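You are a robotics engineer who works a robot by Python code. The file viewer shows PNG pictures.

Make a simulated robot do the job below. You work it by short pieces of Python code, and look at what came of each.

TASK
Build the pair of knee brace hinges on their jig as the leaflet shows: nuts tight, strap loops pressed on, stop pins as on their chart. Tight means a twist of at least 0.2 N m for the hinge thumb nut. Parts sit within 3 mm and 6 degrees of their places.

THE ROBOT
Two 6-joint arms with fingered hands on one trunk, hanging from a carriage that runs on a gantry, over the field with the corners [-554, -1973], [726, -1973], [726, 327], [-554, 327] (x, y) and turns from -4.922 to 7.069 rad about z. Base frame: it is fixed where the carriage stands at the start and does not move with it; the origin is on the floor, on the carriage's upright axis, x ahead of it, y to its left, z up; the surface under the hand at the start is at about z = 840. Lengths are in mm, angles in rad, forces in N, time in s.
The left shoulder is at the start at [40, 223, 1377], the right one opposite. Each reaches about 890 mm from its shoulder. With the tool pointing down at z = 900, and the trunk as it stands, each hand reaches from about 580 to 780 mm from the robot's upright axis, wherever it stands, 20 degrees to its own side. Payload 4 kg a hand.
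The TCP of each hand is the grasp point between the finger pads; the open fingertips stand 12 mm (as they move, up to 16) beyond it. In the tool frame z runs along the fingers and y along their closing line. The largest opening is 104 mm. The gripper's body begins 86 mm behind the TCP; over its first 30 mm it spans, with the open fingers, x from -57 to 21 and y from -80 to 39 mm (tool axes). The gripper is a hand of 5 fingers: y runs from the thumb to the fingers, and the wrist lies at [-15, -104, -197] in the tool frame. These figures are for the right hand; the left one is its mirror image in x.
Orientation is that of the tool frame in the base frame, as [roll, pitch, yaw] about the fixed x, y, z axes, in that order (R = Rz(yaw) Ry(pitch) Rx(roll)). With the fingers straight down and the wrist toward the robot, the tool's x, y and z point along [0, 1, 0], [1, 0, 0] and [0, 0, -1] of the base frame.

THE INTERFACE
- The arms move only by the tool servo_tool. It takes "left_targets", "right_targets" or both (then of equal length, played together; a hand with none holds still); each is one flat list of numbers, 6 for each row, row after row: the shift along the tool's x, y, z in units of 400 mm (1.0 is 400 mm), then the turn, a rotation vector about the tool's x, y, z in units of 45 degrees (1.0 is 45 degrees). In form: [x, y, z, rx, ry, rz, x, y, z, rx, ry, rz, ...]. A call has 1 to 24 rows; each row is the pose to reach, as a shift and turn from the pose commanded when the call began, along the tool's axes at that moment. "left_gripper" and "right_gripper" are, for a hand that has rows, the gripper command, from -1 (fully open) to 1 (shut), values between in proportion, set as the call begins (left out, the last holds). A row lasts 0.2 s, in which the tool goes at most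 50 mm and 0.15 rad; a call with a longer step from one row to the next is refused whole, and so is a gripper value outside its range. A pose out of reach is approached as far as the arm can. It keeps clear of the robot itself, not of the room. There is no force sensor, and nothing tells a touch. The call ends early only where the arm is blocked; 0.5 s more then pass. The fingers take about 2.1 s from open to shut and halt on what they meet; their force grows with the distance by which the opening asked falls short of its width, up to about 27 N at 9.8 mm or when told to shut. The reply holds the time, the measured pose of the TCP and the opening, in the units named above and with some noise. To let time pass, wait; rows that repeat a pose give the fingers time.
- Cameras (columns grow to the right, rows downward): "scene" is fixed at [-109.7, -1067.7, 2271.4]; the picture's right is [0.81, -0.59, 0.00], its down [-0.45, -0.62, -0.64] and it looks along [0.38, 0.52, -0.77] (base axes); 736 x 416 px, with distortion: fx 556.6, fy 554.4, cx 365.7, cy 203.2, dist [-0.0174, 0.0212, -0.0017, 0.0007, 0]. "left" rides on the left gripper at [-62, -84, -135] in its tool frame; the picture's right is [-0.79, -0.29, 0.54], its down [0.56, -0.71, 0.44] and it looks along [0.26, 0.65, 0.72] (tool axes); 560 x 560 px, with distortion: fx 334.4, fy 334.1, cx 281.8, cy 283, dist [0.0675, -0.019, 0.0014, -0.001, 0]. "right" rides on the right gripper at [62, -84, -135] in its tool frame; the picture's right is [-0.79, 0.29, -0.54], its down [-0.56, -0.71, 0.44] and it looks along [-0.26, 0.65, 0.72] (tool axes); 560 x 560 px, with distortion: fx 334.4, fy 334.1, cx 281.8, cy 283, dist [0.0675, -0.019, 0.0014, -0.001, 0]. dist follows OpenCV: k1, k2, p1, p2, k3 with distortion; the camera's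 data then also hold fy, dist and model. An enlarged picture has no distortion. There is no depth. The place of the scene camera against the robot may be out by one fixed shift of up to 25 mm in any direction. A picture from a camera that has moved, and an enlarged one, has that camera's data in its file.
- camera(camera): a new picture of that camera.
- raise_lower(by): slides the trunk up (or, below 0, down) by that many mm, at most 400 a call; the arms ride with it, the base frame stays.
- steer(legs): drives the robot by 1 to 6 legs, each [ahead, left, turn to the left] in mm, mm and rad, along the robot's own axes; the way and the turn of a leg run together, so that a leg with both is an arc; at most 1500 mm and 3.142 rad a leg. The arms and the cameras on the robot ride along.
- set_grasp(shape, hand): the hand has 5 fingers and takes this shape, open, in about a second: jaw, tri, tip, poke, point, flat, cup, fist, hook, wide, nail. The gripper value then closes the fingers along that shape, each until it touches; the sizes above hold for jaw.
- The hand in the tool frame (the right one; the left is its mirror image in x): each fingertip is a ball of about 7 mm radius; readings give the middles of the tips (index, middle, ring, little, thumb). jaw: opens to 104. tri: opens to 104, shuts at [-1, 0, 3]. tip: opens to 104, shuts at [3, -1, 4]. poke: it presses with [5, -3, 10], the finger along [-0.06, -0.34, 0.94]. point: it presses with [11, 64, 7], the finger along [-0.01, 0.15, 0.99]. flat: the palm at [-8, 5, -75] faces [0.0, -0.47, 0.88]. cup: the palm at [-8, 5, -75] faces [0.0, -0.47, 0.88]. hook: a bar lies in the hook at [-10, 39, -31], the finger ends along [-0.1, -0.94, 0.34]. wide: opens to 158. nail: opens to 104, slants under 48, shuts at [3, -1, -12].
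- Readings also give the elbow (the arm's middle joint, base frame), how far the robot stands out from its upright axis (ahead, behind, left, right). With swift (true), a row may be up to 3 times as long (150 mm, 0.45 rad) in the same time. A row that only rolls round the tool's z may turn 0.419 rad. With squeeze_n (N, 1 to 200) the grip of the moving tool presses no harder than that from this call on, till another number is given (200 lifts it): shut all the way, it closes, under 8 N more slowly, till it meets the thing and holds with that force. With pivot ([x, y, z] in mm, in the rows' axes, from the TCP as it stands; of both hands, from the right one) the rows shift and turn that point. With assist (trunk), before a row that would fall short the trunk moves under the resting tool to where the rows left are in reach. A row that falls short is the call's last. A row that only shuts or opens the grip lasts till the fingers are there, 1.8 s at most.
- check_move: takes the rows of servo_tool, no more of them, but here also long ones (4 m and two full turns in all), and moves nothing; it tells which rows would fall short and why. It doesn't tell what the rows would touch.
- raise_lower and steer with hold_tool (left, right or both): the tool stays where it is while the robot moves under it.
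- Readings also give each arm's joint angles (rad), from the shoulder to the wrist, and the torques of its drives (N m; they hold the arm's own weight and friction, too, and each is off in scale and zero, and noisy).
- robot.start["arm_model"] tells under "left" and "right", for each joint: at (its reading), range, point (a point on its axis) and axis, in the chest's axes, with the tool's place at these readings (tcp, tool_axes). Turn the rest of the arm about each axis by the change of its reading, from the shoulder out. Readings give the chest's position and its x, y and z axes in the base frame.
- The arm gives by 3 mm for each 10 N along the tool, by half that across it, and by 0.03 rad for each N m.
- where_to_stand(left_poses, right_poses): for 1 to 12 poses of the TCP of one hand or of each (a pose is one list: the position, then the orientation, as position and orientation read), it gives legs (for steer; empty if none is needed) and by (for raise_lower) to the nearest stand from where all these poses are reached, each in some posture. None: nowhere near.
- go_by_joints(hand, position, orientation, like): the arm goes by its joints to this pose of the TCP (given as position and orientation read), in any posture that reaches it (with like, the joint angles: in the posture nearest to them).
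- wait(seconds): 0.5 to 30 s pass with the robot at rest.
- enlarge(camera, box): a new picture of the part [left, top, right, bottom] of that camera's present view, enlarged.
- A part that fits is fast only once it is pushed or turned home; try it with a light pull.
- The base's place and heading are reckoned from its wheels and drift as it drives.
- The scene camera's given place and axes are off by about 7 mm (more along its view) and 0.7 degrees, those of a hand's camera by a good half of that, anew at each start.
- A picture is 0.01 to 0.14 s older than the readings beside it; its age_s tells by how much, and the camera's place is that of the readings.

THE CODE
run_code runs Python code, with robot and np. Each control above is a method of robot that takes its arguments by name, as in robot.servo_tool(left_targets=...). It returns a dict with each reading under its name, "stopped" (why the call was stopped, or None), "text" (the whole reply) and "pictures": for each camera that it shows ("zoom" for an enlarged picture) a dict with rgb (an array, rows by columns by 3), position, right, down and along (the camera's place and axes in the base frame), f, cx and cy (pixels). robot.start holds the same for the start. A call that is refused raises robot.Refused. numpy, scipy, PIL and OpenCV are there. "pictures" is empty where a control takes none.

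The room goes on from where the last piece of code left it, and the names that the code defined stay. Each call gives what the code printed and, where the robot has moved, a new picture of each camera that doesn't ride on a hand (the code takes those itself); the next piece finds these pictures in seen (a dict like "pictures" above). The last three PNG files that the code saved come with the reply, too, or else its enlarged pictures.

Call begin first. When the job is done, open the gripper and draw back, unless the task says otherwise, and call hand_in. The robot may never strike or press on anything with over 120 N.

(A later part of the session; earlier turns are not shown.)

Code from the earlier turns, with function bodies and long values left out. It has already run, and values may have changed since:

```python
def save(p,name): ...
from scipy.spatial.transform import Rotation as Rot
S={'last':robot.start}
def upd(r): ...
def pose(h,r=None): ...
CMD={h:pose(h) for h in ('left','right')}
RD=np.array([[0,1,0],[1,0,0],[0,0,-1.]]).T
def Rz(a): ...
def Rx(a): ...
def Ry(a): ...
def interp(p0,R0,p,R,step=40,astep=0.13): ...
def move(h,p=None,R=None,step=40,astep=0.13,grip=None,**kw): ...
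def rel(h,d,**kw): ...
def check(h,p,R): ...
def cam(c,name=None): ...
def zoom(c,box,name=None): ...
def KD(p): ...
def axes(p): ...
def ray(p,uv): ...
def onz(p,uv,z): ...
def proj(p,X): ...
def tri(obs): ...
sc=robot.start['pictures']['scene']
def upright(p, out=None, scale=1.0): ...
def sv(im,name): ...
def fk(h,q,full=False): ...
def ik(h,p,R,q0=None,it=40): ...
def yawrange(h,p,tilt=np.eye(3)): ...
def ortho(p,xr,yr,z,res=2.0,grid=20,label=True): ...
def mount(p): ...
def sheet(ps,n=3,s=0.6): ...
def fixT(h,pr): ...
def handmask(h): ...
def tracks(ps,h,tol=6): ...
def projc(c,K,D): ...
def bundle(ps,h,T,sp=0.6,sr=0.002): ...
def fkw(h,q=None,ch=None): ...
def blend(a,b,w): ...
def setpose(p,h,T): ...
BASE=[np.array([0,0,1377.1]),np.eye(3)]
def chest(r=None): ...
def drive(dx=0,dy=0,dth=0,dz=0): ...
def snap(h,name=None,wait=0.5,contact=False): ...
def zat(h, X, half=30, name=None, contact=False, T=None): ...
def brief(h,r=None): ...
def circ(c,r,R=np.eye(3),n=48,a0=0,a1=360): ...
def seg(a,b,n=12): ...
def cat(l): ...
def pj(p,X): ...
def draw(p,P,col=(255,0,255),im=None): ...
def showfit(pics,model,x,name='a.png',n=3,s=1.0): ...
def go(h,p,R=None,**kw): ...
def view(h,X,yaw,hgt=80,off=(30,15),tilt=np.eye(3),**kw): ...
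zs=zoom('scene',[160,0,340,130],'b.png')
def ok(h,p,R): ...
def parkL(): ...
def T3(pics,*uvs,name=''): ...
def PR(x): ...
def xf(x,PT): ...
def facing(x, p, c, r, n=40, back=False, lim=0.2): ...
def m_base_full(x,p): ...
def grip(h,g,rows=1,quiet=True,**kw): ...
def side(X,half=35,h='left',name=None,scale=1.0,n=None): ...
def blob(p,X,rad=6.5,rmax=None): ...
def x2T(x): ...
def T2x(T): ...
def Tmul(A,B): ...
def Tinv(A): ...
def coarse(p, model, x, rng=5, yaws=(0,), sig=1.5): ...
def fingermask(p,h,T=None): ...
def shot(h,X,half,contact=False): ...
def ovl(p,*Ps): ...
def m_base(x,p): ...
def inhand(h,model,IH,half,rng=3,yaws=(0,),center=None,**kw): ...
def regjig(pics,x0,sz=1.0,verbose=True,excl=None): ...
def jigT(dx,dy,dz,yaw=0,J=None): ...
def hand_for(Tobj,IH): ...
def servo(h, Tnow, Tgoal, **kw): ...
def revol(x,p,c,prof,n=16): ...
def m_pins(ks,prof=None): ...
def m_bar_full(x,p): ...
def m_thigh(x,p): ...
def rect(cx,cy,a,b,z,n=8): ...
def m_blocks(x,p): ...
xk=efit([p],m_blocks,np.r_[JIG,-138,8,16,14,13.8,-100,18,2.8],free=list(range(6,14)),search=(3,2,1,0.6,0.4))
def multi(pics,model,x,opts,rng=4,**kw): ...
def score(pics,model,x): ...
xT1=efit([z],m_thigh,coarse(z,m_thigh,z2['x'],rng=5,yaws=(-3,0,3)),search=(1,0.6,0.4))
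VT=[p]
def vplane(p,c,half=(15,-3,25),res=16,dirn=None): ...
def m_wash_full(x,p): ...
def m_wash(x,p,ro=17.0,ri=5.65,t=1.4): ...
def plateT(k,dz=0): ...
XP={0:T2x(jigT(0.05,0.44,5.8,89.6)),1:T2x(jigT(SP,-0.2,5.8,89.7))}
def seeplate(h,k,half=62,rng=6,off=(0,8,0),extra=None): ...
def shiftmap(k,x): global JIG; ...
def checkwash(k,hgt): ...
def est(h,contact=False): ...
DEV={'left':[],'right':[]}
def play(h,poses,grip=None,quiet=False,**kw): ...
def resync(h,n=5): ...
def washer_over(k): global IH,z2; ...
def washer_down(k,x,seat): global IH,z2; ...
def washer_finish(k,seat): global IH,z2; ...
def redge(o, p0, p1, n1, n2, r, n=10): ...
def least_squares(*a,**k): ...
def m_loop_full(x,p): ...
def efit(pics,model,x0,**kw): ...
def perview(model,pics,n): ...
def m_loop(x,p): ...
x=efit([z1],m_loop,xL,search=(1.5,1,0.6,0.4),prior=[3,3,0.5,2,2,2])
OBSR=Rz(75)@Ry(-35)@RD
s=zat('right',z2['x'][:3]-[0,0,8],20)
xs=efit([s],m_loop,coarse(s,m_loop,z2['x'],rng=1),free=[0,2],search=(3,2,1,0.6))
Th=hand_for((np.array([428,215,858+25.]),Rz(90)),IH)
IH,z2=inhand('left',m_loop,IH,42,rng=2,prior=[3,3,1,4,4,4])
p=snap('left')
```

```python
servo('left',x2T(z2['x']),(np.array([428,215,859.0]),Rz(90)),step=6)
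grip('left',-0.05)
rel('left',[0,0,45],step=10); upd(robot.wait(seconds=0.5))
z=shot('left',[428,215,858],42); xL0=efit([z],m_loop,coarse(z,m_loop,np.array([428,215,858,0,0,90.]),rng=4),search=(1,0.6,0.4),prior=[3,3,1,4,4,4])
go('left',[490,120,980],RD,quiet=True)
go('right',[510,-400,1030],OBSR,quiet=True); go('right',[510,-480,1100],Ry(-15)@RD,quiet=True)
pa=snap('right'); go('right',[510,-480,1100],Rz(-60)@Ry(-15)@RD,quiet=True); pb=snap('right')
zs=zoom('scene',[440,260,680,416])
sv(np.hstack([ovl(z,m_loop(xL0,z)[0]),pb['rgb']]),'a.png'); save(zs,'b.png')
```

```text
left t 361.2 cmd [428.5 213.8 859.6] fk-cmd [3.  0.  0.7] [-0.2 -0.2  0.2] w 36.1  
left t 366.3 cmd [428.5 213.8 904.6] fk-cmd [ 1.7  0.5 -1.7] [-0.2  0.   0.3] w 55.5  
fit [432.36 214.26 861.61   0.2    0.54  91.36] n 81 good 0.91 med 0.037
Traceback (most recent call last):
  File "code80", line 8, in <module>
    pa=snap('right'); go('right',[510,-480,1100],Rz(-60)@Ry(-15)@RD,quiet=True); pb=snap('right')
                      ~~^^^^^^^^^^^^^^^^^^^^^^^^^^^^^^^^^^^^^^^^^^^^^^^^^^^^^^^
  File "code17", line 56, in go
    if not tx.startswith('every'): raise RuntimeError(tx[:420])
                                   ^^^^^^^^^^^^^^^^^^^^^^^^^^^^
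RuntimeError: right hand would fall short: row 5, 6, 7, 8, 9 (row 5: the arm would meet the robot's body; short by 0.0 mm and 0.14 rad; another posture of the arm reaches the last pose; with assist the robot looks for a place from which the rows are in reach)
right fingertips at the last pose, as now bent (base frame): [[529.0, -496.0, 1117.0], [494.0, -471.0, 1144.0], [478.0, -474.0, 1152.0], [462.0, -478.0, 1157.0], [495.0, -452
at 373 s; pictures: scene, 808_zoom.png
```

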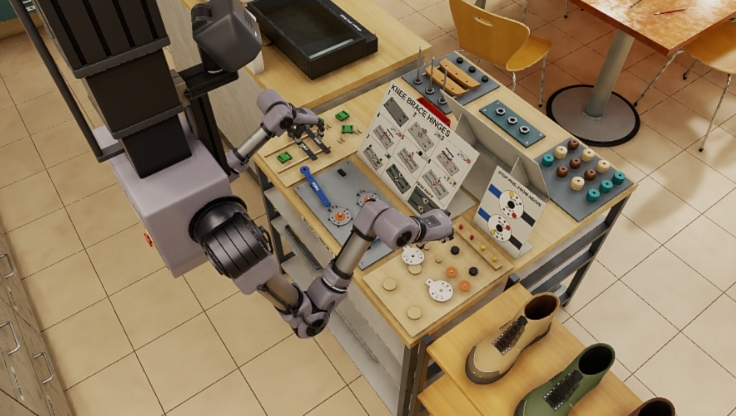

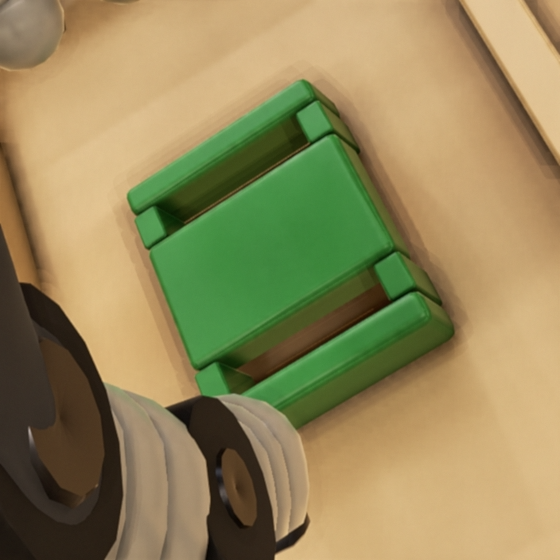

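```python
# calibrate the fixed camera roughly from known jig points
zs=zoom('scene',[440,260,680,416]); 
d=XP[0][:3]-onz(sc,(340,215.5),858); print('scene shift',d)
sv(np.hstack([pa['rgb'],VT[1]['rgb']]),'a.png'); save(zs,'b.png')
sc2=dict(sc); sc2['position']=sc['position']+d
print(tri([(sc2,(513.3,276)),(VT[1],(326,193))]))
```

```text
scene shift [-42.767 -24.16    0.415]
(array([ 699.018, -637.065,  914.501]), [np.float64(0.45092436563303656), np.float64(0.4509243656328249)])
at 373 s; pictures: a.png, b.png
```

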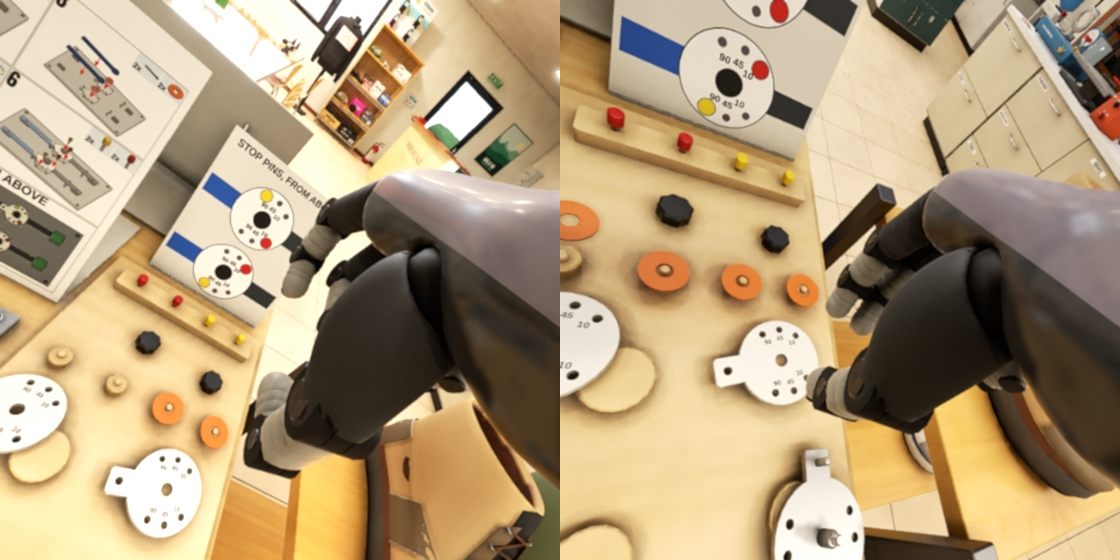

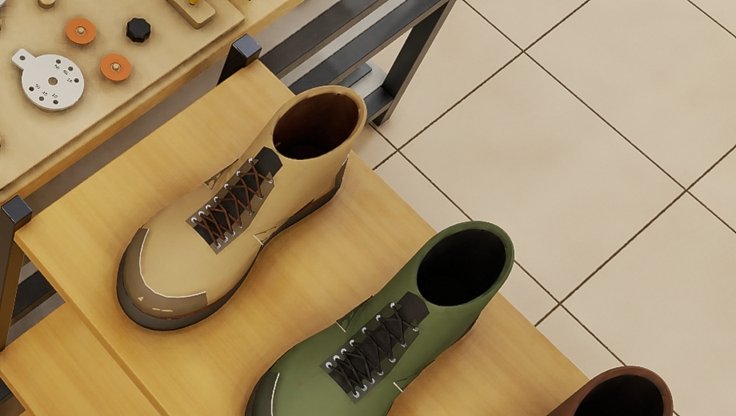

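```python
zs2=dict(zs); zs2['position']=zs['position']+d
print(tri([(zs2,(277,150)),(pa,(538,508))]))
go('right',[510,-490,1190],Ry(-30)@RD)
print(S['last']['right_elbow'])
go('left',[500,120,980],RD,quiet=True)
drive(-30,-385)
print(S['last']['right_elbow'],S['last']['stands out'])
grip('left',0.35)
c,R=x2T(xT1); com=c+R@[78.5,0,0]
Rg=Rz(xT1[5]-90)@RD
go('left',np.r_[com[:2],930]-Rg@[0,12,0],Rg); upd(robot.wait(seconds=0.5))
TH=[16.9,5.23,10.0,181.0,43.4,3.2,158.9,3.17]
z=shot('left',c+R@[55,0,0],85)
x=efit([z],m_thigh,coarse(z,m_thigh,xT1,rng=7,yaws=(-2,0,2)),search=(1,0.6,0.4),prior=[3,3,2,1,1,2])
sv(ovl(z,m_thigh(x,z)[0]),'a.png')
```

```text
(array([ 555.822, -784.219, 1056.253]), [np.float64(5.127035336440188), np.float64(5.127035336440433)])
right t 374.1 cmd [ 510. -490. 1190.] fk-cmd [-0.1 -0.4 -1.7] [ 0.1  0.2 -0.5] w 39.9  
[129.9, -487.3, 1054.3]
base [-40.0, -562.6, 0.001] [-38.9, -564.3, 1376.2] [1.0, 0.0013, 0.0]
left t 377.8 cmd [ 472.  -256.6  979.1] fk-cmd [2.6 0.8 0.3] [-0.2 -0.1 -0. ] w 55.5  
right t 377.8 cmd [ 482.  -866.6 1189.1] fk-cmd [ 0.4 -0.  -2.3] [ 0.2  0.2 -0.5] w 39.9  
[100.2, -864.4, 1056.9] [581.0, 94.0, 371.0, 365.0]
left t 383.0 cmd [ 500.3 -272.5  930. ] fk-cmd [ 1.3  1.3 -0.8] [0.1 0.1 0.3] w 33.6  
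fit [ 577.51 -263.6   867.06   -0.42    0.39  179.1 ] n 91 good 0.96 med 0.043
at 383 s; pictures: scene, a.png
```

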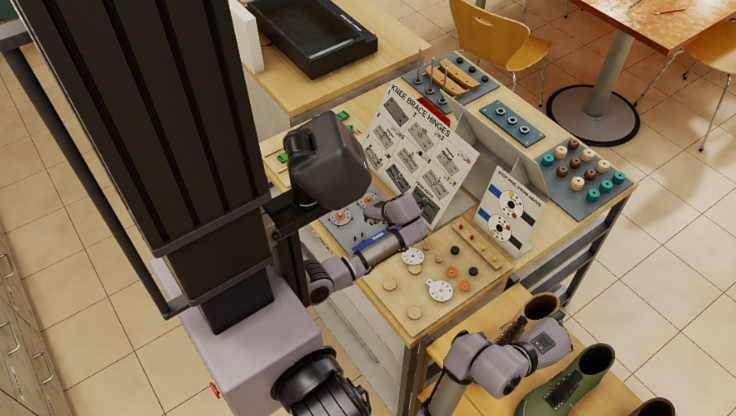

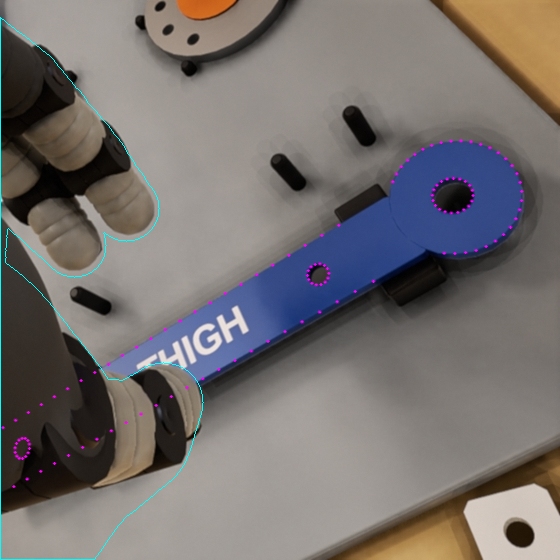

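```python
_dz=1377.1-BASE[0][2]; BASE[0][2]=1377.1
for h in CMD: CMD[h]=(CMD[h][0]+[0,0,_dz],CMD[h][1])
x[2]+=_dz
_drive=drive
def drive(dx=0,dy=0,dth=0):
    z0=BASE[0][2]; c0,R0=chest(); loc={h:(R0.T@(CMD[h][0]-c0),R0.T@CMD[h][1]) for h in CMD}
    r=upd(robot.steer(legs=[[float(dx),float(dy),float(dth)]]))
    if r['stopped']: print('STOPPED',r['stopped'])
    r=upd(robot.wait(seconds=0.5))
    BASE[0]=np.array(r['chest position']); BASE[1]=Rot.from_matrix(np.array(r['chest axes']).T).as_matrix()
    if abs(BASE[0][2]-z0)<2.5: BASE[0][2]=z0
    else: print('TRUNK MOVED',BASE[0][2]-z0)
    for h in CMD: CMD[h]=(BASE[0]+BASE[1]@loc[h][0],BASE[1]@loc[h][1]); DEV[h].clear()
    print('base',BASE[0],round(np.degrees(np.arctan2(BASE[1][1,0],BASE[1][0,0])),2))
def pick_bar(h,model,x,s0,sq=12,lift=20):
    global IH,z2
    sg=1 if h=='right' else -1; G_=np.array([-1.0*sg,-0.7,3.2])
    c,R=x2T(x); Rg=CMD[h][1]
    pg=c+R@[s0,0,-1.9]-Rg@G_
    move(h,pg+[0,0,20],quiet=True); move(h,pg+[0,0,2],step=6,quiet=True); upd(robot.wait(seconds=0.5))
    z=shot(h,c+R@[50,0,0],75); x1=efit([z],model,x,search=(2,1,0.6,0.4),prior=[3,3,1,1,1,2])
    assert S['q']>0.7 and np.linalg.norm(x1[:3]-x[:3])<2.5
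    c,R=x2T(x1); pg=c+R@[s0,0,-1.9]-Rg@G_
    move(h,pg,step=3)
    grip(h,1.0,squeeze_n=sq,quiet=False)
    IH=Tmul(Tinv(est(h)),x2T(x1))
    rel(h,[0,0,lift],step=5)
    IH,z2=inhand(h,model,IH,75,rng=4,yaws=(-2,0,2),center=[50,0,0],prior=[3,3,3,5,3,5])
    sv(np.hstack([ovl(z,model(x1,z)[0]),z2['ov']]),'a.png')
pick_bar('left',m_thigh,x,78.5)
```

```text
fit [ 577.84 -262.86  868.55   -0.3     0.34  179.07] n 87 good 0.95 med 0.045
left t 386.0 cmd [ 500.4 -260.9  869.4] fk-cmd [ 1.5  0.7 -0.6] [-0.   0.1  0.2] w 33.6  
grip 1.0 w 0.2 [[-5.1, 2.5, 4.6], [10.3, 2.4, 1.9], [27.2, -4.6, -65.2], [43.0, -7.0, -69.6], [-0.2, -4.0, 1.4]]
left t 390.9 cmd [ 500.4 -260.9  889.4] fk-cmd [ 1.2  0.9 -1.4] [0.1 0.1 0.1] w 0.2  
fit [ 576.37 -274.81  903.74   12.84   -4.22  182.61] n 74 good 0.43 med 0.05
in hand [-76.   -13.02 -14.58] change [  1.26 -12.   -15.21] [13.28  4.17 -3.96]
at 391 s; pictures: scene, a.png
```

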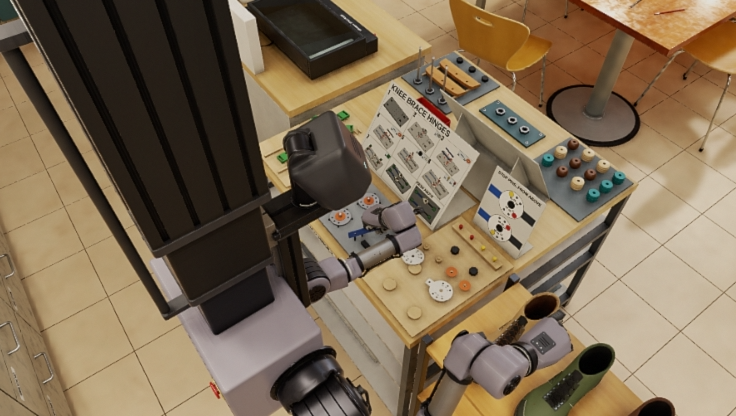

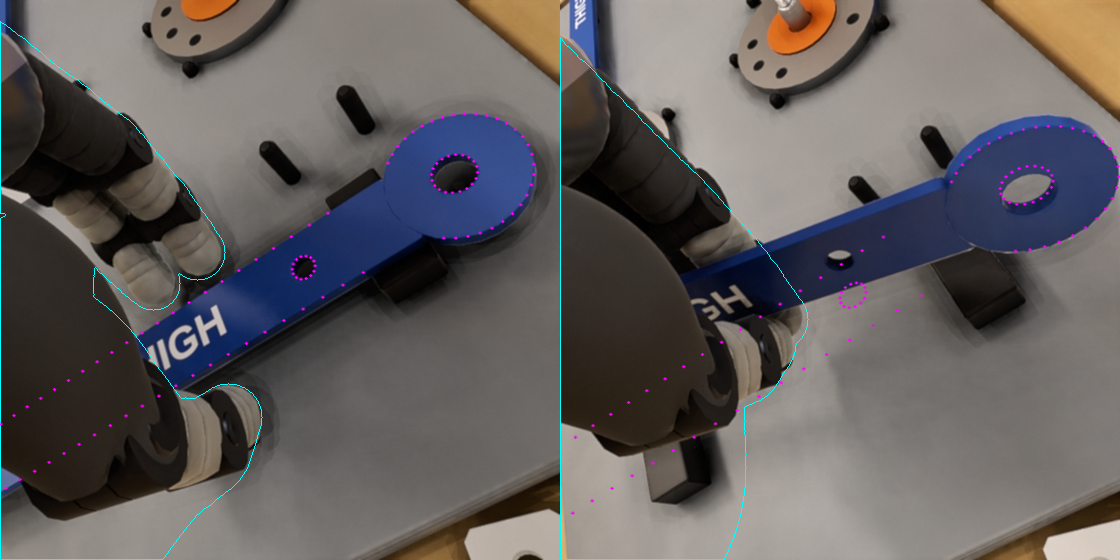

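```python
zq=shot('left',z2['x'][:3]+[-35,8,-10],85)
best=None
for roll in (-60,-75,-90,60,75,90):
  for zz_ in (890,897):
    e0=onz(z2,(468,188),zz_); x0=np.r_[e0,roll,0,180]
    xx=efit([zq],m_thigh,x0,search=(4,3,2,1,0.6,0.4),prior=[9,9,5,20,9,9],verbose=False)
    if best is None or S['q']>best[0]: best=(S['q'],xx)
print(best); xx=best[1]
T=zq['T']; ft=np.array(S['last']['left_fingertips'])[[0,1,4]]; c,R=x2T(xx); print('tips in bar frame',(T[0]+ft@T[1].T-c)@R); print(R)
sv(ovl(zq,m_thigh(xx,zq)[0]),'a.png')
```

```text
(np.float64(0.35365853658536583), array([ 576.078, -276.13 ,  904.59 ,  -66.08 ,   17.572,  171.925]))
tips in bar frame [[ 74.87   -5.615  -5.971]
 [ 88.604 -11.348  -1.179]
 [ 77.75   -6.65    2.222]]
[[-0.944  0.216 -0.25 ]
 [ 0.134 -0.44  -0.888]
 [-0.302 -0.871  0.387]]
at 391 s; pictures: a.png
```

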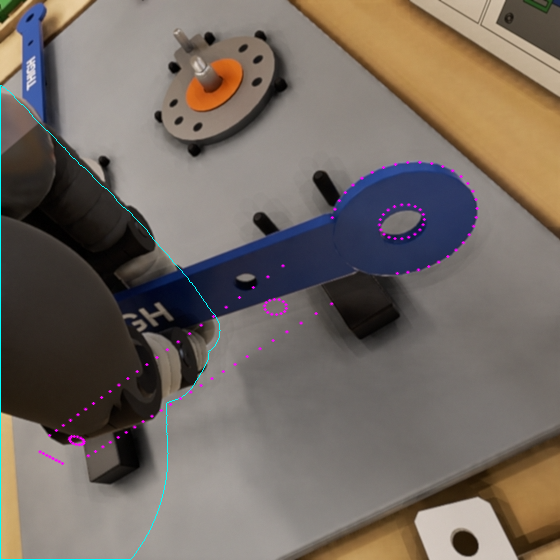

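```python
def ptfit(p,x0,pts,lines,prior=None):
    def f(x):
        c,R=x2T(x); r=[pj(p,c+R@np.array(X,float))[0]-uv for X,uv in pts]
        for (A,B),uv in lines:
            a,b=pj(p,np.array([c+R@np.array(A,float),c+R@np.array(B,float)])); t=(b-a)/np.linalg.norm(b-a); e=np.array(uv)-a; r.append([t[0]*e[1]-t[1]*e[0]])
        if prior is not None: r.append((x-x0)/prior)
        return np.concatenate(r)
    s=least_squares(f,x0); print('pt',s.x.round(1),s.fun.round(1)); return s.x
Eu=([20,-10,0],[170,-10,0]); El=([20,10,0],[170,10,0])
for roll in (-60,-85):
    x0=np.array([577,-266,897,roll,0,180.])
    xx=ptfit(zq,x0,[([0,0,0],(402,222)),([43.4,0,0],(246,282)),([-16.9,0,0],(476,197))][:2],[(Eu,(330,223)),(Eu,(200,272)),(El,(352,273)),(El,(222,317))],prior=np.array([10,10,10,30,10,10.]))
    xx=efit([zq],m_thigh,xx,search=(1.5,1,0.6,0.4),prior=[9,9,5,20,9,9])
c,R=x2T(xx); print('tips in bar frame',(T[0]+ft@T[1].T-c)@R); print(R)
sv(ovl(zq,m_thigh(xx,zq)[0]),'a.png')
zoom('scene',[330,190,430,270],'b.png')
```

```text
pt [ 576.4 -275.2  901.4  -74.3   -6.4  169.5] [ 0.7  2.2  0.4  0.7 -1.7  0.1 -2.   0.5 -0.1 -0.9  0.4 -0.5 -0.6 -1.1]
fit [ 575.56 -277.26  903.99  -73.44   -1.93  165.47] n 74 good 0.78 med 0.083
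pt [ 576.4 -275.2  901.4  -74.3   -6.5  169.5] [ 0.7  2.2  0.4  0.7 -1.7  0.1 -2.   0.5 -0.1 -0.9  0.4  0.4 -0.6 -1. ]
fit [ 575.56 -277.26  903.99  -73.44   -1.93  165.47] n 74 good 0.78 med 0.083
tips in bar frame [[71.694 20.708 -6.996]
 [86.711 19.672 -2.768]
 [75.014 19.878  1.053]]
[[-0.967 -0.103 -0.231]
 [ 0.251 -0.268 -0.93 ]
 [ 0.034 -0.958  0.285]]
at 391 s; pictures: a.png, b.png
```

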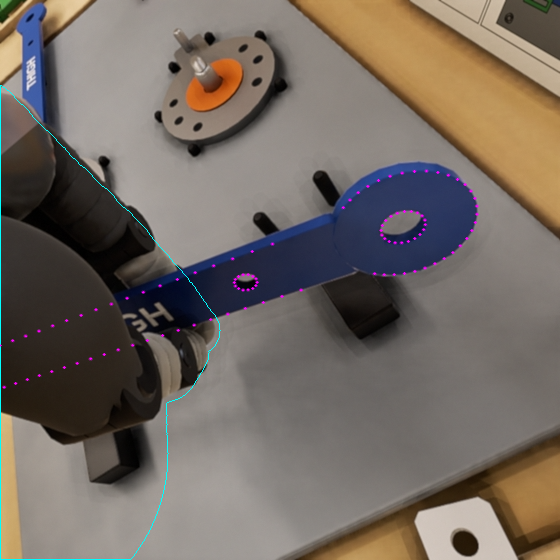

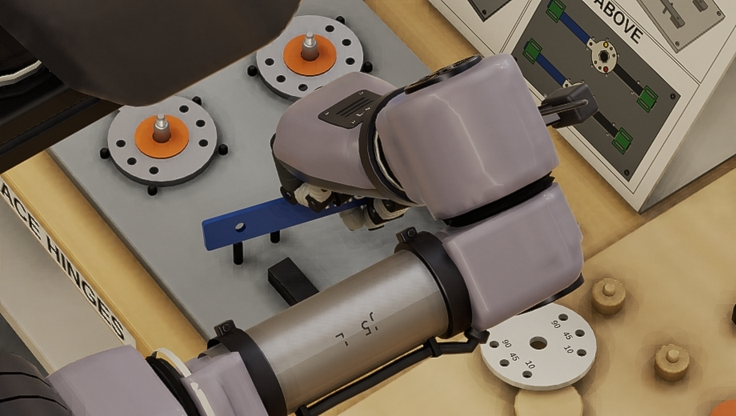

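```python
IH=Tmul(Tinv(zq['T']),x2T(xx))
Rb=Rot.from_euler('xyz',[-63,0,180],degrees=True).as_matrix()
cb=np.array([579,-269,880.])-Rb@[0,10,-4]
Th=hand_for((cb,Rb),IH); tips=Th[0]+ft@Th[1].T; print(tips, Rot.from_matrix(Th[1]@RD.T).as_euler('xyz',degrees=True))
dz=862.7-tips[:,2].min(); print('bottom edge will be at',880+dz)
go('left',Th[0]+[0,0,dz+14],Th[1],astep=0.05,step=5)
IH,z2=inhand('left',m_thigh,IH,85,rng=3,center=[40,0,0],prior=[9,9,5,20,9,9])
sv(z2['ov'],'a.png')
```

```text
[[ 507.306 -271.192  869.099]
 [ 492.289 -274.489  871.942]
 [ 503.986 -277.987  873.493]] [  0.648  10.588 103.985]
bottom edge will be at 873.6013600091261
left t 392.8 cmd [ 502.8 -274.   881.7] fk-cmd [2.4 1.4 0.1] [-0.2  0.2 -0. ] w 0.2  
fit [ 579.33 -267.95  898.65  -62.07    0.3   179.66] n 74 good 0.86 med 0.09
in hand [-75.14 -15.68 -15.15] change [ 0.07 -0.19 -0.31] [ 0.95 -0.03  0.36]
at 393 s; pictures: scene, a.png
```

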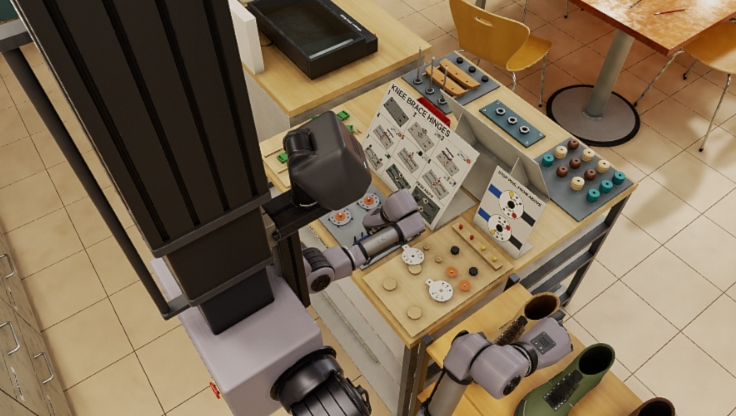

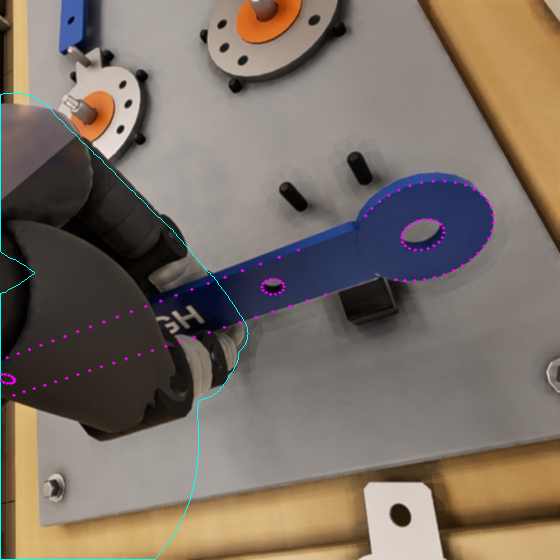

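```python
rel('left',[0,0,-14],step=4)
ims=[]
for g in (0.88,0.75):
    grip('left',g,quiet=False)
    ims.append(zat('left',[540,-262,872],65))
sv(sheet(ims,2,1),'a.png'); zoom('scene',[330,190,430,270],'b.png')
```

```text
left t 393.9 cmd [ 502.8 -274.   867.7] fk-cmd [ 2.4  0.3 -0.8] [-0.3  0.2 -0.2] w 0.2  
grip 0.88 w 3.1 [[-5.5, 5.6, 4.0], [10.3, 5.4, 2.5], [27.2, -4.6, -65.2], [43.0, -7.0, -69.6], [-0.4, -6.1, 1.7]]
grip 0.75 w 12.2 [[-6.5, 13.6, 3.9], [10.4, 13.0, 4.4], [25.5, -7.0, -55.3], [41.4, -10.3, -61.8], [0.1, -14.1, 3.7]]
at 398 s; pictures: scene, a.png, b.png
```

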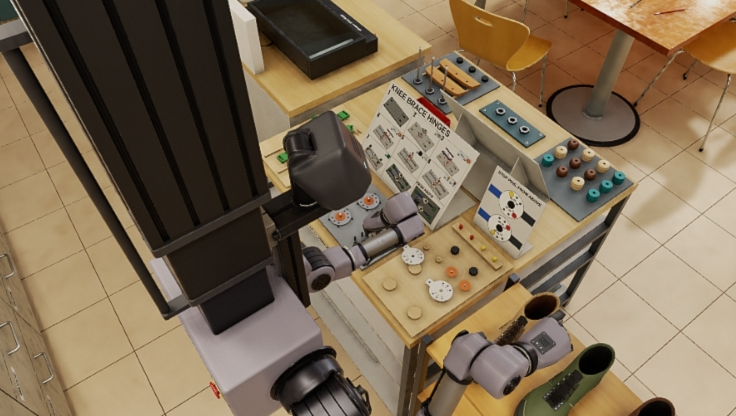

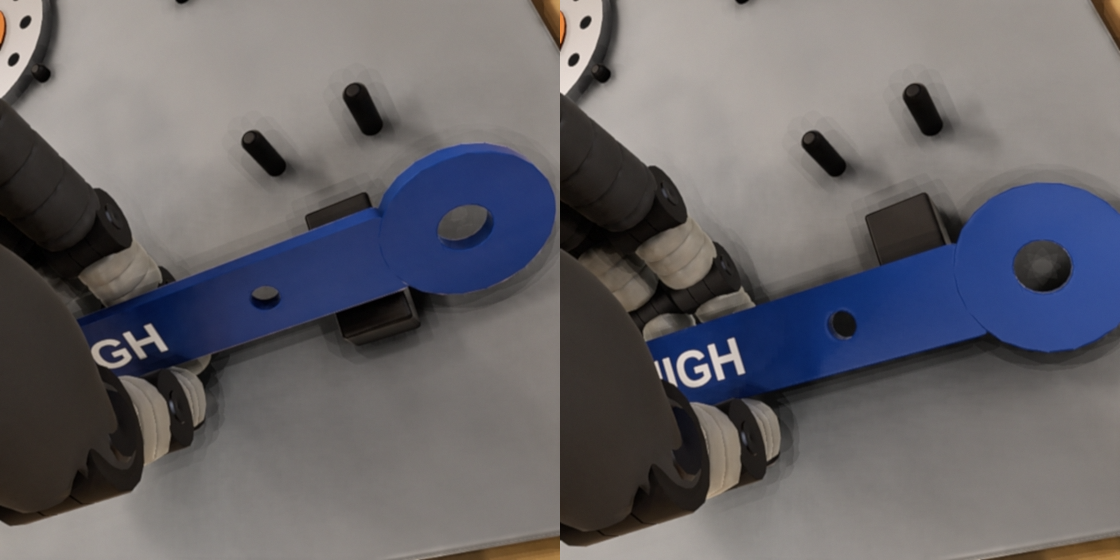

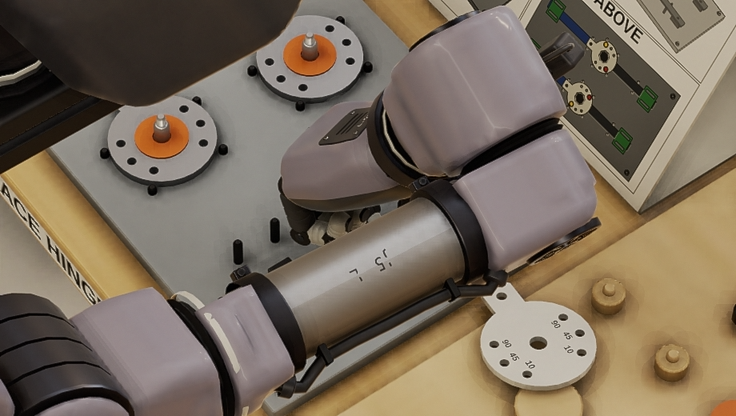

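```python
q=fingermask(ims[1],'left')
x0=np.array([579,-275,870,-35,0,180.])
xx=ptfit(q,x0,[([0,0,0],(483,265)),([43.4,0,0],(283,324))],[(Eu,(390,246)),(Eu,(200,302)),(El,(420,336)),(El,(220,388))],prior=np.array([10,10,10,30,10,10.]))
xx=efit([q],m_thigh,xx,search=(1.5,1,0.6,0.4),prior=[9,9,5,20,9,9])
c,R=x2T(xx); T=q['T']; ft=np.array(S['last']['left_fingertips'])[[0,1,4]]; print('tips',T[0]+ft@T[1].T,'in bar frame',(T[0]+ft@T[1].T-c)@R)
for s_ in (22,78,134): print(s_,c+R@[s_,10,-4],c+R@[s_,-10,-4])
mk=lambda x,p: m_blocks(np.r_[x[:6],xk[6:]],p)
print('block far end corners',onz(q,(305,211),864.5),onz(q,(369,192),864.5))
sv(ovl(q,m_thigh(xx,q)[0]),'a.png')
```

```text
pt [ 580.1 -271.3  865.5  -10.2   -8.5  180.1] [ 0.6  1.5 -0.3 -0.1 -1.   0.6 -1.2  0.2  0.1  0.4 -0.4  0.8 -0.8  0. ]
fit [ 579.7  -272.39  870.94  -11.67    0.33  178.26] n 70 good 0.96 med 0.053
tips [[ 506.291 -260.103  861.199]
 [ 490.042 -264.81   861.023]
 [ 506.452 -288.066  866.58 ]] in bar frame [[ 73.799  -7.959 -11.16 ]
 [ 89.899  -2.851 -10.19 ]
 [ 72.757  18.32   -0.243]]
22 [ 557.467 -280.706  864.877] [ 558.039 -261.128  868.922]
78 [ 501.494 -279.003  864.554] [ 502.066 -259.425  868.599]
134 [ 445.52  -277.299  864.231] [ 446.093 -257.721  868.277]
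block far end corners [ 548.05 -244.15  864.5 ] [ 563.709 -245.625  864.5  ]
at 398 s; pictures: a.png
```

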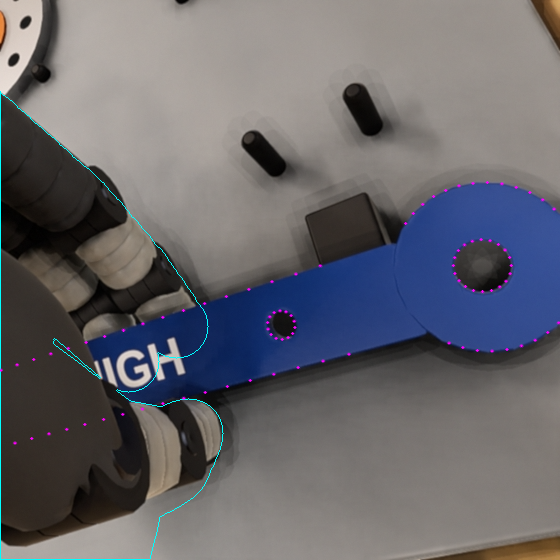

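```python
Rn=Rz(89)@RD
def tipsw(h): 
    T=est(h); return T[0]+np.array(S['last'][h+'_fingertips'])[[0,1,4]]@T[1].T
go('left',np.array([506,-259,865.5])-Rn@ft[0],Rn,astep=0.05,step=2); upd(robot.wait(seconds=0.5))
def barstate(x0,h='left',model=None):
    model=model or m_thigh
    q=shot(h,x0[:3]+x2T(x0)[1]@[40,0,0],70)
    x=multi([q],model,x0,[(r,0,0) for r in (-15,0,12)],rng=8,prior=[9,9,5,20,5,9])
    c,R=x2T(x); print('tips in bar frame',((tipsw(h)-c)@R).round(1).tolist(),'edges',(c+R@[78,10,-4]).round(1),(c+R@[78,-10,-4]).round(1))
    return x,ovl(q,model(x,q)[0])
xx,i1=barstate(xx)
grip('left',0.5,quiet=False)
xx,i2=barstate(xx)
sv(np.hstack([i1,i2]),'a.png')
```

```text
left t 399.4 cmd [ 499.3 -272.5  869.4] fk-cmd [ 2.4  0.1 -1.1] [-0.3 -0.2 -0. ] w 12.2  
best 2.42 [ 580.2  -280.51  871.81    6.57  -14.69  186.86]
tips in bar frame [[66.8, -32.8, -20.5], [82.9, -35.0, -25.0], [76.8, -6.7, -25.9]] edges [ 505.8 -299.9  888.9] [ 502.9 -280.3  886.6]
grip 0.5 w 24.0 [[-7.4, 19.8, 4.0], [10.3, 19.5, 3.7], [25.5, -7.0, -55.3], [41.4, -10.3, -61.8], [0.1, -20.8, 2.5]]
best 2.27 [ 579.7  -291.57  872.98   22.36   -8.34  182.07]
tips in bar frame [[69.0, -45.1, -0.8], [86.5, -46.6, -2.6], [78.8, -7.9, -15.9]] edges [ 503.  -305.1  884.4] [ 501.2 -286.7  876.9]
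at 401 s; pictures: scene, a.png
```

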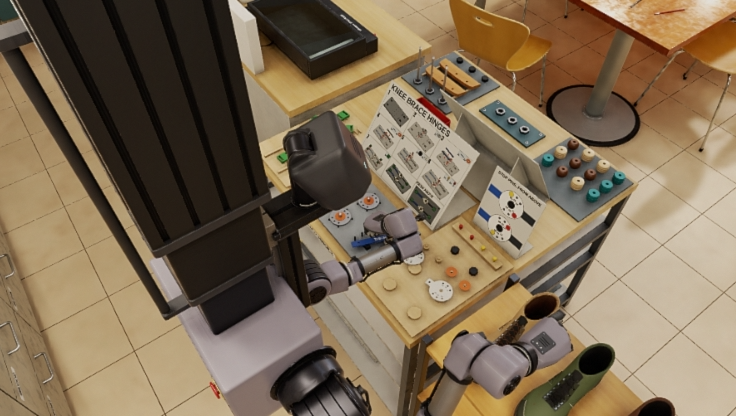

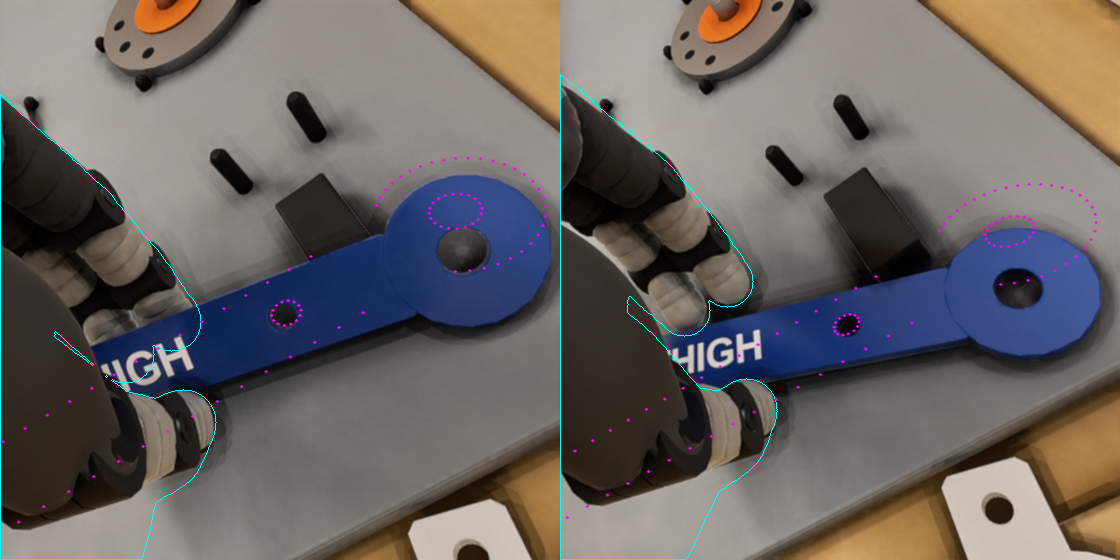

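```python
q=shot('left',[535,-285,860],75)
e0=onz(fingermask(zat('left',[540,-282,872],1),'left'),(280,280),860)
sv(q['rgb'],'a.png'); zoom('scene',[330,200,430,280],'b.png')
```

```text
at 401 s; pictures: a.png, b.png
```

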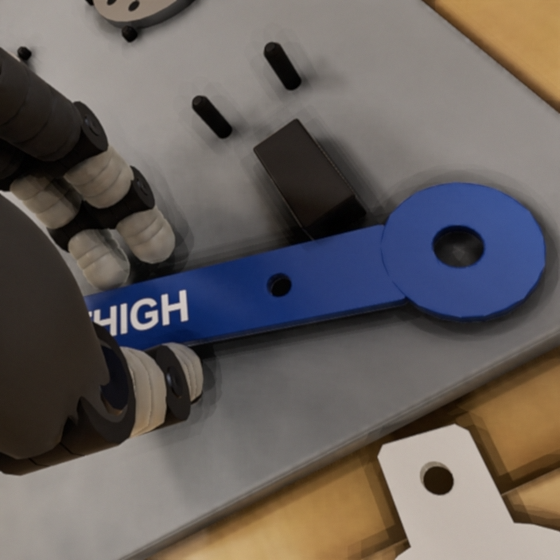

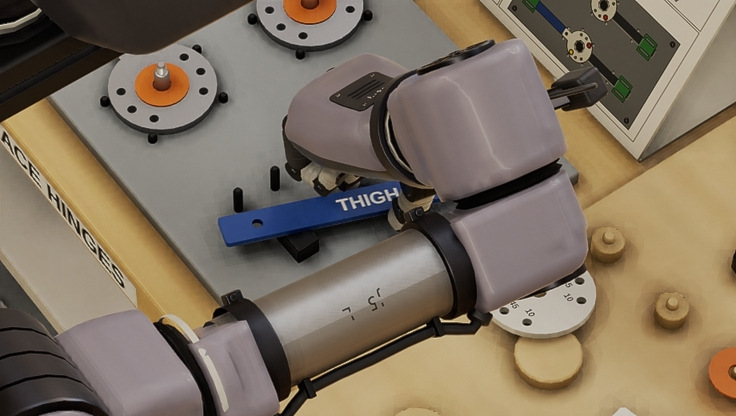

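```python
x0=np.array([577,-295,856,0,-5,165.])
xx=ptfit(q,x0,[([0,0,0],(458,246)),([43.4,0,0],(279,285))],[(Eu,(380,225)),(Eu,(150,279)),(El,(400,299)),(El,(220,336))],prior=np.array([10,10,1,10,3,10.]))
xx=efit([q],m_thigh,xx,search=(1.5,1,0.6,0.4),prior=[9,9,5,20,9,9])
c,R=x2T(xx); print('tips in bar frame',((tipsw('left')-c)@R).round(1))
grip('left',0.25); rel('left',[0,0,40],step=8); upd(robot.wait(seconds=0.5))
q=shot('left',c+R@[55,0,0],85); xT1=efit([q],m_thigh,coarse(q,m_thigh,xx,rng=4,yaws=(-2,0,2)),search=(1.5,1,0.6,0.4),prior=[9,9,3,9,3,9])
sv(ovl(q,m_thigh(xT1,q)[0]),'a.png')
```

```text
pt [ 575.  -297.5  855.8    0.    -7.1  162.8] [ 0.1 -0.2 -0.2 -0.  -0.5  0.6  0.8 -0.8 -0.2 -0.3 -0.2  0.  -0.7 -0.2]
fit [ 574.8  -297.7   856.64    0.32   -4.91  161.86] n 85 good 0.87 med 0.062
tips in bar frame [[ 78.5 -21.7   2.1]
 [ 95.3 -16.2   0.9]
 [ 73.8  19.3   3.8]]
left t 404.0 cmd [ 499.3 -272.5  909.4] fk-cmd [ 1.5  1.3 -1.2] [-0.3  0.   0.1] w 37.5  
fit [ 575.31 -297.85  856.05   -0.05   -4.97  161.89] n 83 good 0.9 med 0.051
at 404 s; pictures: scene, a.png
```

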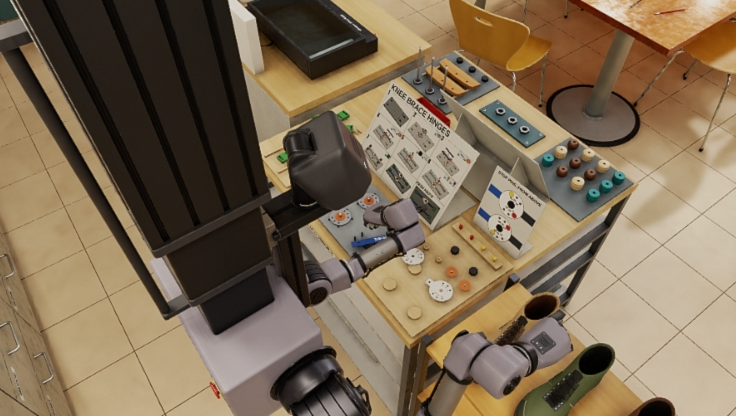

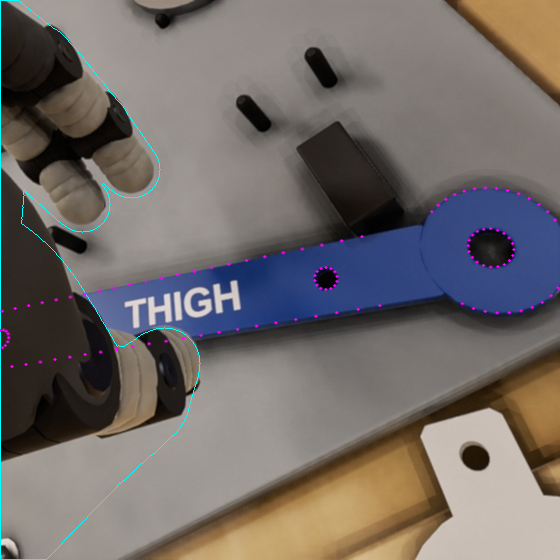

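```python
upd(robot.set_grasp(shape='nail',hand='left')); grip('left',0.33,quiet=False)
def nail_bar_pose(h,x,s0,flip):
    sg=1 if h=='right' else -1; c,R=x2T(x); Rg=R@Rz(flip)@RD
    return c+R@[s0,0,0]-Rg@np.array([3.9*sg,-1.4,-8.3]),Rg
def pick_bar(h,model,x,s0,flip,sq=5):
    global IH,z2
    pg,Rg=nail_bar_pose(h,x,s0,flip); c,R=x2T(x)
    go(h,pg+[0,0,35],Rg,quiet=True); move(h,pg+[0,0,12],step=6,quiet=True); upd(robot.wait(seconds=0.5))
    z=shot(h,c+R@[50,0,0],75); x1=efit([z],model,coarse(z,model,x,rng=3),search=(1.5,1,0.6,0.4),prior=[3,3,1,1,1,2])
    sv(ovl(z,model(x1,z)[0]),'a.png')
    assert S['q']>0.7 and np.linalg.norm(x1[:3]-x[:3])<3
    pg,Rg=nail_bar_pose(h,x1,s0,flip)
    move(h,pg,Rg,step=4)
    grip(h,1.0,squeeze_n=sq,quiet=False); brief(h)
    IH=Tmul(Tinv(est(h)),x2T(x1))
    IH,z2=inhand(h,model,IH,75,rng=3,yaws=(-4,-2,0,2,4),center=[50,0,0],prior=[3,3,3,5,3,5])
    c,R=x2T(z2['x']); print('tips in bar frame',((tipsw(h)-c)@R).round(1)[[0,2]].tolist())
    sv(np.hstack([ovl(z,model(x1,z)[0]),z2['ov']]),'a.png')
pick_bar('left',m_thigh,xT1,78.5,-90)
```

```text
grip 0.33 w 34.3 [[-8.7, 23.6, -10.7], [9.8, -3.7, -47.1], [25.5, -7.0, -55.3], [41.5, -10.2, -60.1], [-1.6, -25.4, -13.1]]
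fit [ 575.47 -297.92  856.49    0.65   -4.75  161.93] n 86 good 1.0 med 0.059
left t 411.4 cmd [ 497.2 -271.   855. ] fk-cmd [ 1.3  0.8 -1.1] [-0.4  0.1 -0.2] w 34.3  
grip 1.0 w 13.5 [[-6.7, 11.2, -12.3], [10.3, -4.6, -55.4], [27.0, -6.3, -62.8], [41.9, -8.7, -67.4], [-0.1, -18.2, -12.4]]
left t 413.6 cmd [ 497.2 -271.   855. ] fk-cmd [2.1 1.  0.2] [-0.4 -0.  -0.1] w 13.5  
fit [ 574.66 -300.05  855.37    2.79   -9.82  165.14] n 82 good 0.3 med 0.114
in hand [-82.14  -3.88  -7.06] change [ 0.02 -2.26  1.15] [ 2.55  4.96 -3.34]
tips in bar frame [[74.6, -19.4, -0.5], [82.9, 9.6, -2.4]]
at 414 s; pictures: scene, a.png
```

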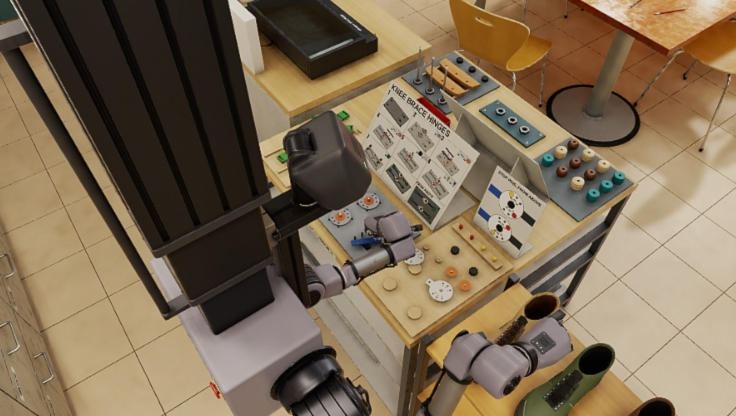

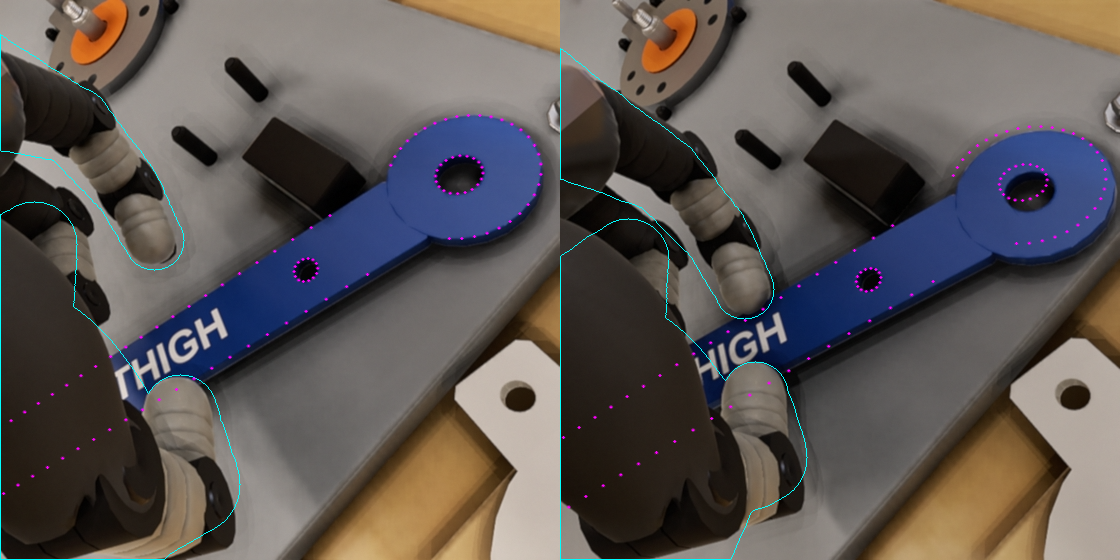

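```python
def about(x,piv,dyaw=0,droll=0,dpitch=0):
    c,R=x2T(x); R2=Rz(dyaw)@R@Rx(droll)@Ry(dpitch); return T2x((c+R@piv-R2@piv,R2))
def robust(z,model,x,piv,yaws=(0,-3,3,-6,6,-10,10),pitches=(0,),rng=3,prior=None,free=None):
    best=None
    for dp in pitches:
      for dy in yaws:
        xx=about(x,np.array(piv,float),dy,0,dp); xx=coarse(z,model,xx,rng=rng)
        xx=efit([z],model,xx,search=(1.5,0.8,0.4),prior=prior,free=free,verbose=False)
        if best is None or S['q']>best[0]: best=(S['q'],xx)
        if best[0]>0.88: break
      if best[0]>0.88: break
    S['q']=best[0]; print('robust',best[1].round(2),'good',round(best[0],2)); return best[1]
def inbar(h,model,IH,s0=78.5,**k):
    x=T2x(Tmul(est(h),IH)); z=shot(h,x[:3]+x2T(x)[1]@[50,0,0],75)
    x=robust(z,model,x,[s0,0,0],prior=[3,3,3,5,3,5],**k)
    IH2=Tmul(Tinv(z['T']),x2T(x)); c,R=x2T(x)
    print('change',(IH2[0]-IH[0]).round(2),np.degrees(Rot.from_matrix(IH2[1]@IH[1].T).as_rotvec()).round(2),'tips',((tipsw(h)-c)@R).round(1)[[0,2]].tolist())
    z['ov']=ovl(z,model(x,z)[0]); z['x']=x
    return IH2,z
IH=Tmul(Tinv(est('left')),x2T(xT1))
IH,z1=inbar('left',m_thigh,IH)
assert S['q']>0.8
rel('left',[0,0,12],step=4); upd(robot.wait(seconds=0.5))
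IH,z2=inbar('left',m_thigh,IH,pitches=(0,4,-4))
sv(np.hstack([z1['ov'],z2['ov']]),'a.png')
```

```text
robust [ 573.25 -303.19  856.17    1.04   -4.91  158.23] good 0.95
change [ 0.3  -5.72 -0.03] [0.79 0.02 3.64] tips [[76.1, -13.7, 4.2], [80.8, 16.1, 4.3]]
left t 414.6 cmd [ 497.2 -271.   867. ] fk-cmd [ 1.9  0.7 -0.4] [-0.4 -0.  -0.1] w 13.9  
robust [ 569.84 -308.57  859.44    0.32   -9.27  153.44] good 0.84
change [ 0.87 -5.99  8.78] [-1.57  4.33  4.69] tips [[77.7, -13.7, 6.7], [80.0, 16.4, 7.2]]
at 415 s; pictures: scene, a.png
```

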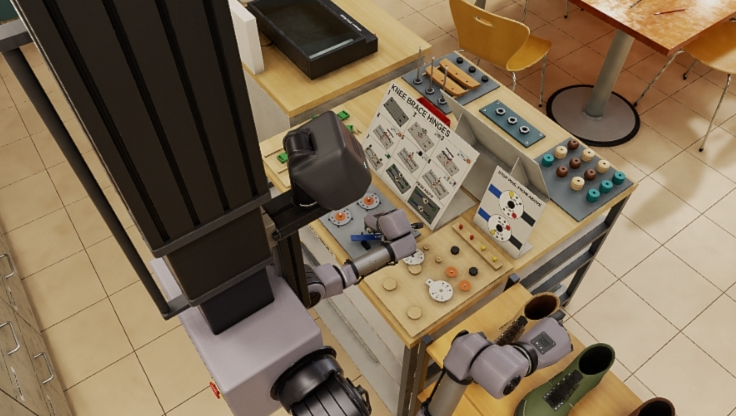

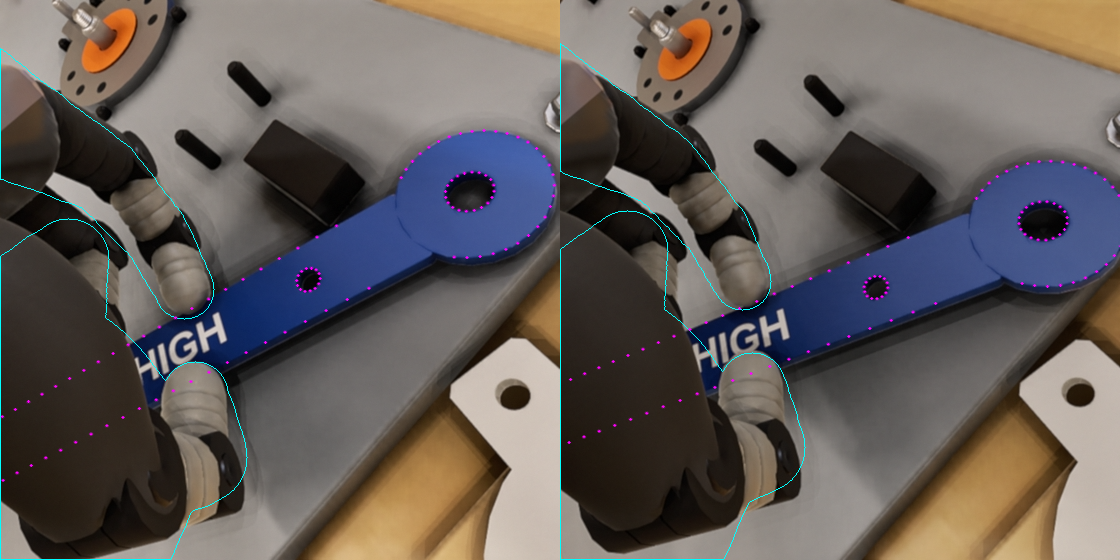

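```python
move('left',None,Rz(9)@CMD['left'][1],astep=0.05)
rel('left',[0,0,-9],step=3)
IH,z1=inbar('left',m_thigh,IH,pitches=(0,4,-4))
grip('left',0.3); upd(robot.wait(seconds=0.5))
z=shot('left',z1['x'][:3]+x2T(z1['x'])[1]@[50,0,0],80); xT1=robust(z,m_thigh,z1['x'],[78,0,0],prior=[3,3,3,5,3,5])
c,R=x2T(xT1); print(((tipsw('left')-c)@R).round(1))
sv(np.hstack([z1['ov'],ovl(z,m_thigh(xT1,z)[0])]),'a.png')
for pp,RR in [([430,-600,1000],OBSR),([450,-620,1000],Rz(60)@Ry(-45)@RD),([380,-560,980],Rz(60)@Ry(-45)@RD)]:
    q_,e,mg,el=ik('right',np.array(pp)-BASE[0],RR,[0.3,0,0,1.5,-1.2,-1.4,1.2]); print(check('right',pp,RR)[:120],el+BASE[0],fk('right',q_,True)[2][5]+BASE[0])
```

```text
left t 416.3 cmd [ 497.2 -271.   867. ] fk-cmd [ 1.5 -0.  -0.8] [-0.4 -0.2 -0.1] w 13.9  
left t 417.3 cmd [ 497.2 -271.   858. ] fk-cmd [ 1.7  0.9 -0.2] [-0.4 -0.2 -0.1] w 11.7  
robust [ 575.42 -297.38  856.34    2.86   -5.21  162.5 ] good 0.94
change [-0.25 -0.61 -5.84] [ 3.12 -3.63 -0.06] tips [[77.1, -14.2, 5.4], [79.6, 16.2, 6.2]]
robust [ 575.44 -297.48  856.62    0.75   -4.79  162.27] good 0.91
[[ 78.5 -26.4   5.7]
 [ 91.5   3.7  42.1]
 [ 78.3  23.7   8. ]]
every row is in reach
right fingertips at the last pose, as now bent (base frame): [[428.0, -582.0, 1024.0], [434.0, -63 [  78.194 -767.481 1040.904] [ 393.055 -795.899 1101.69 ]
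every row is in reach
right fingertips at the last pose, as now bent (base frame): [[451.0, -605.0, 1026.0], [442.0, -65 [  36.375 -791.88  1033.445] [ 356.303 -812.321 1065.62 ]
right hand would fall short: row 1 (row 1: the arm would meet the robot's body; short by 54.0 mm and 0.157 rad; another  [ -32.06  -705.661 1043.035] [ 286.305 -752.325 1045.616]
at 420 s; pictures: scene, a.png
```

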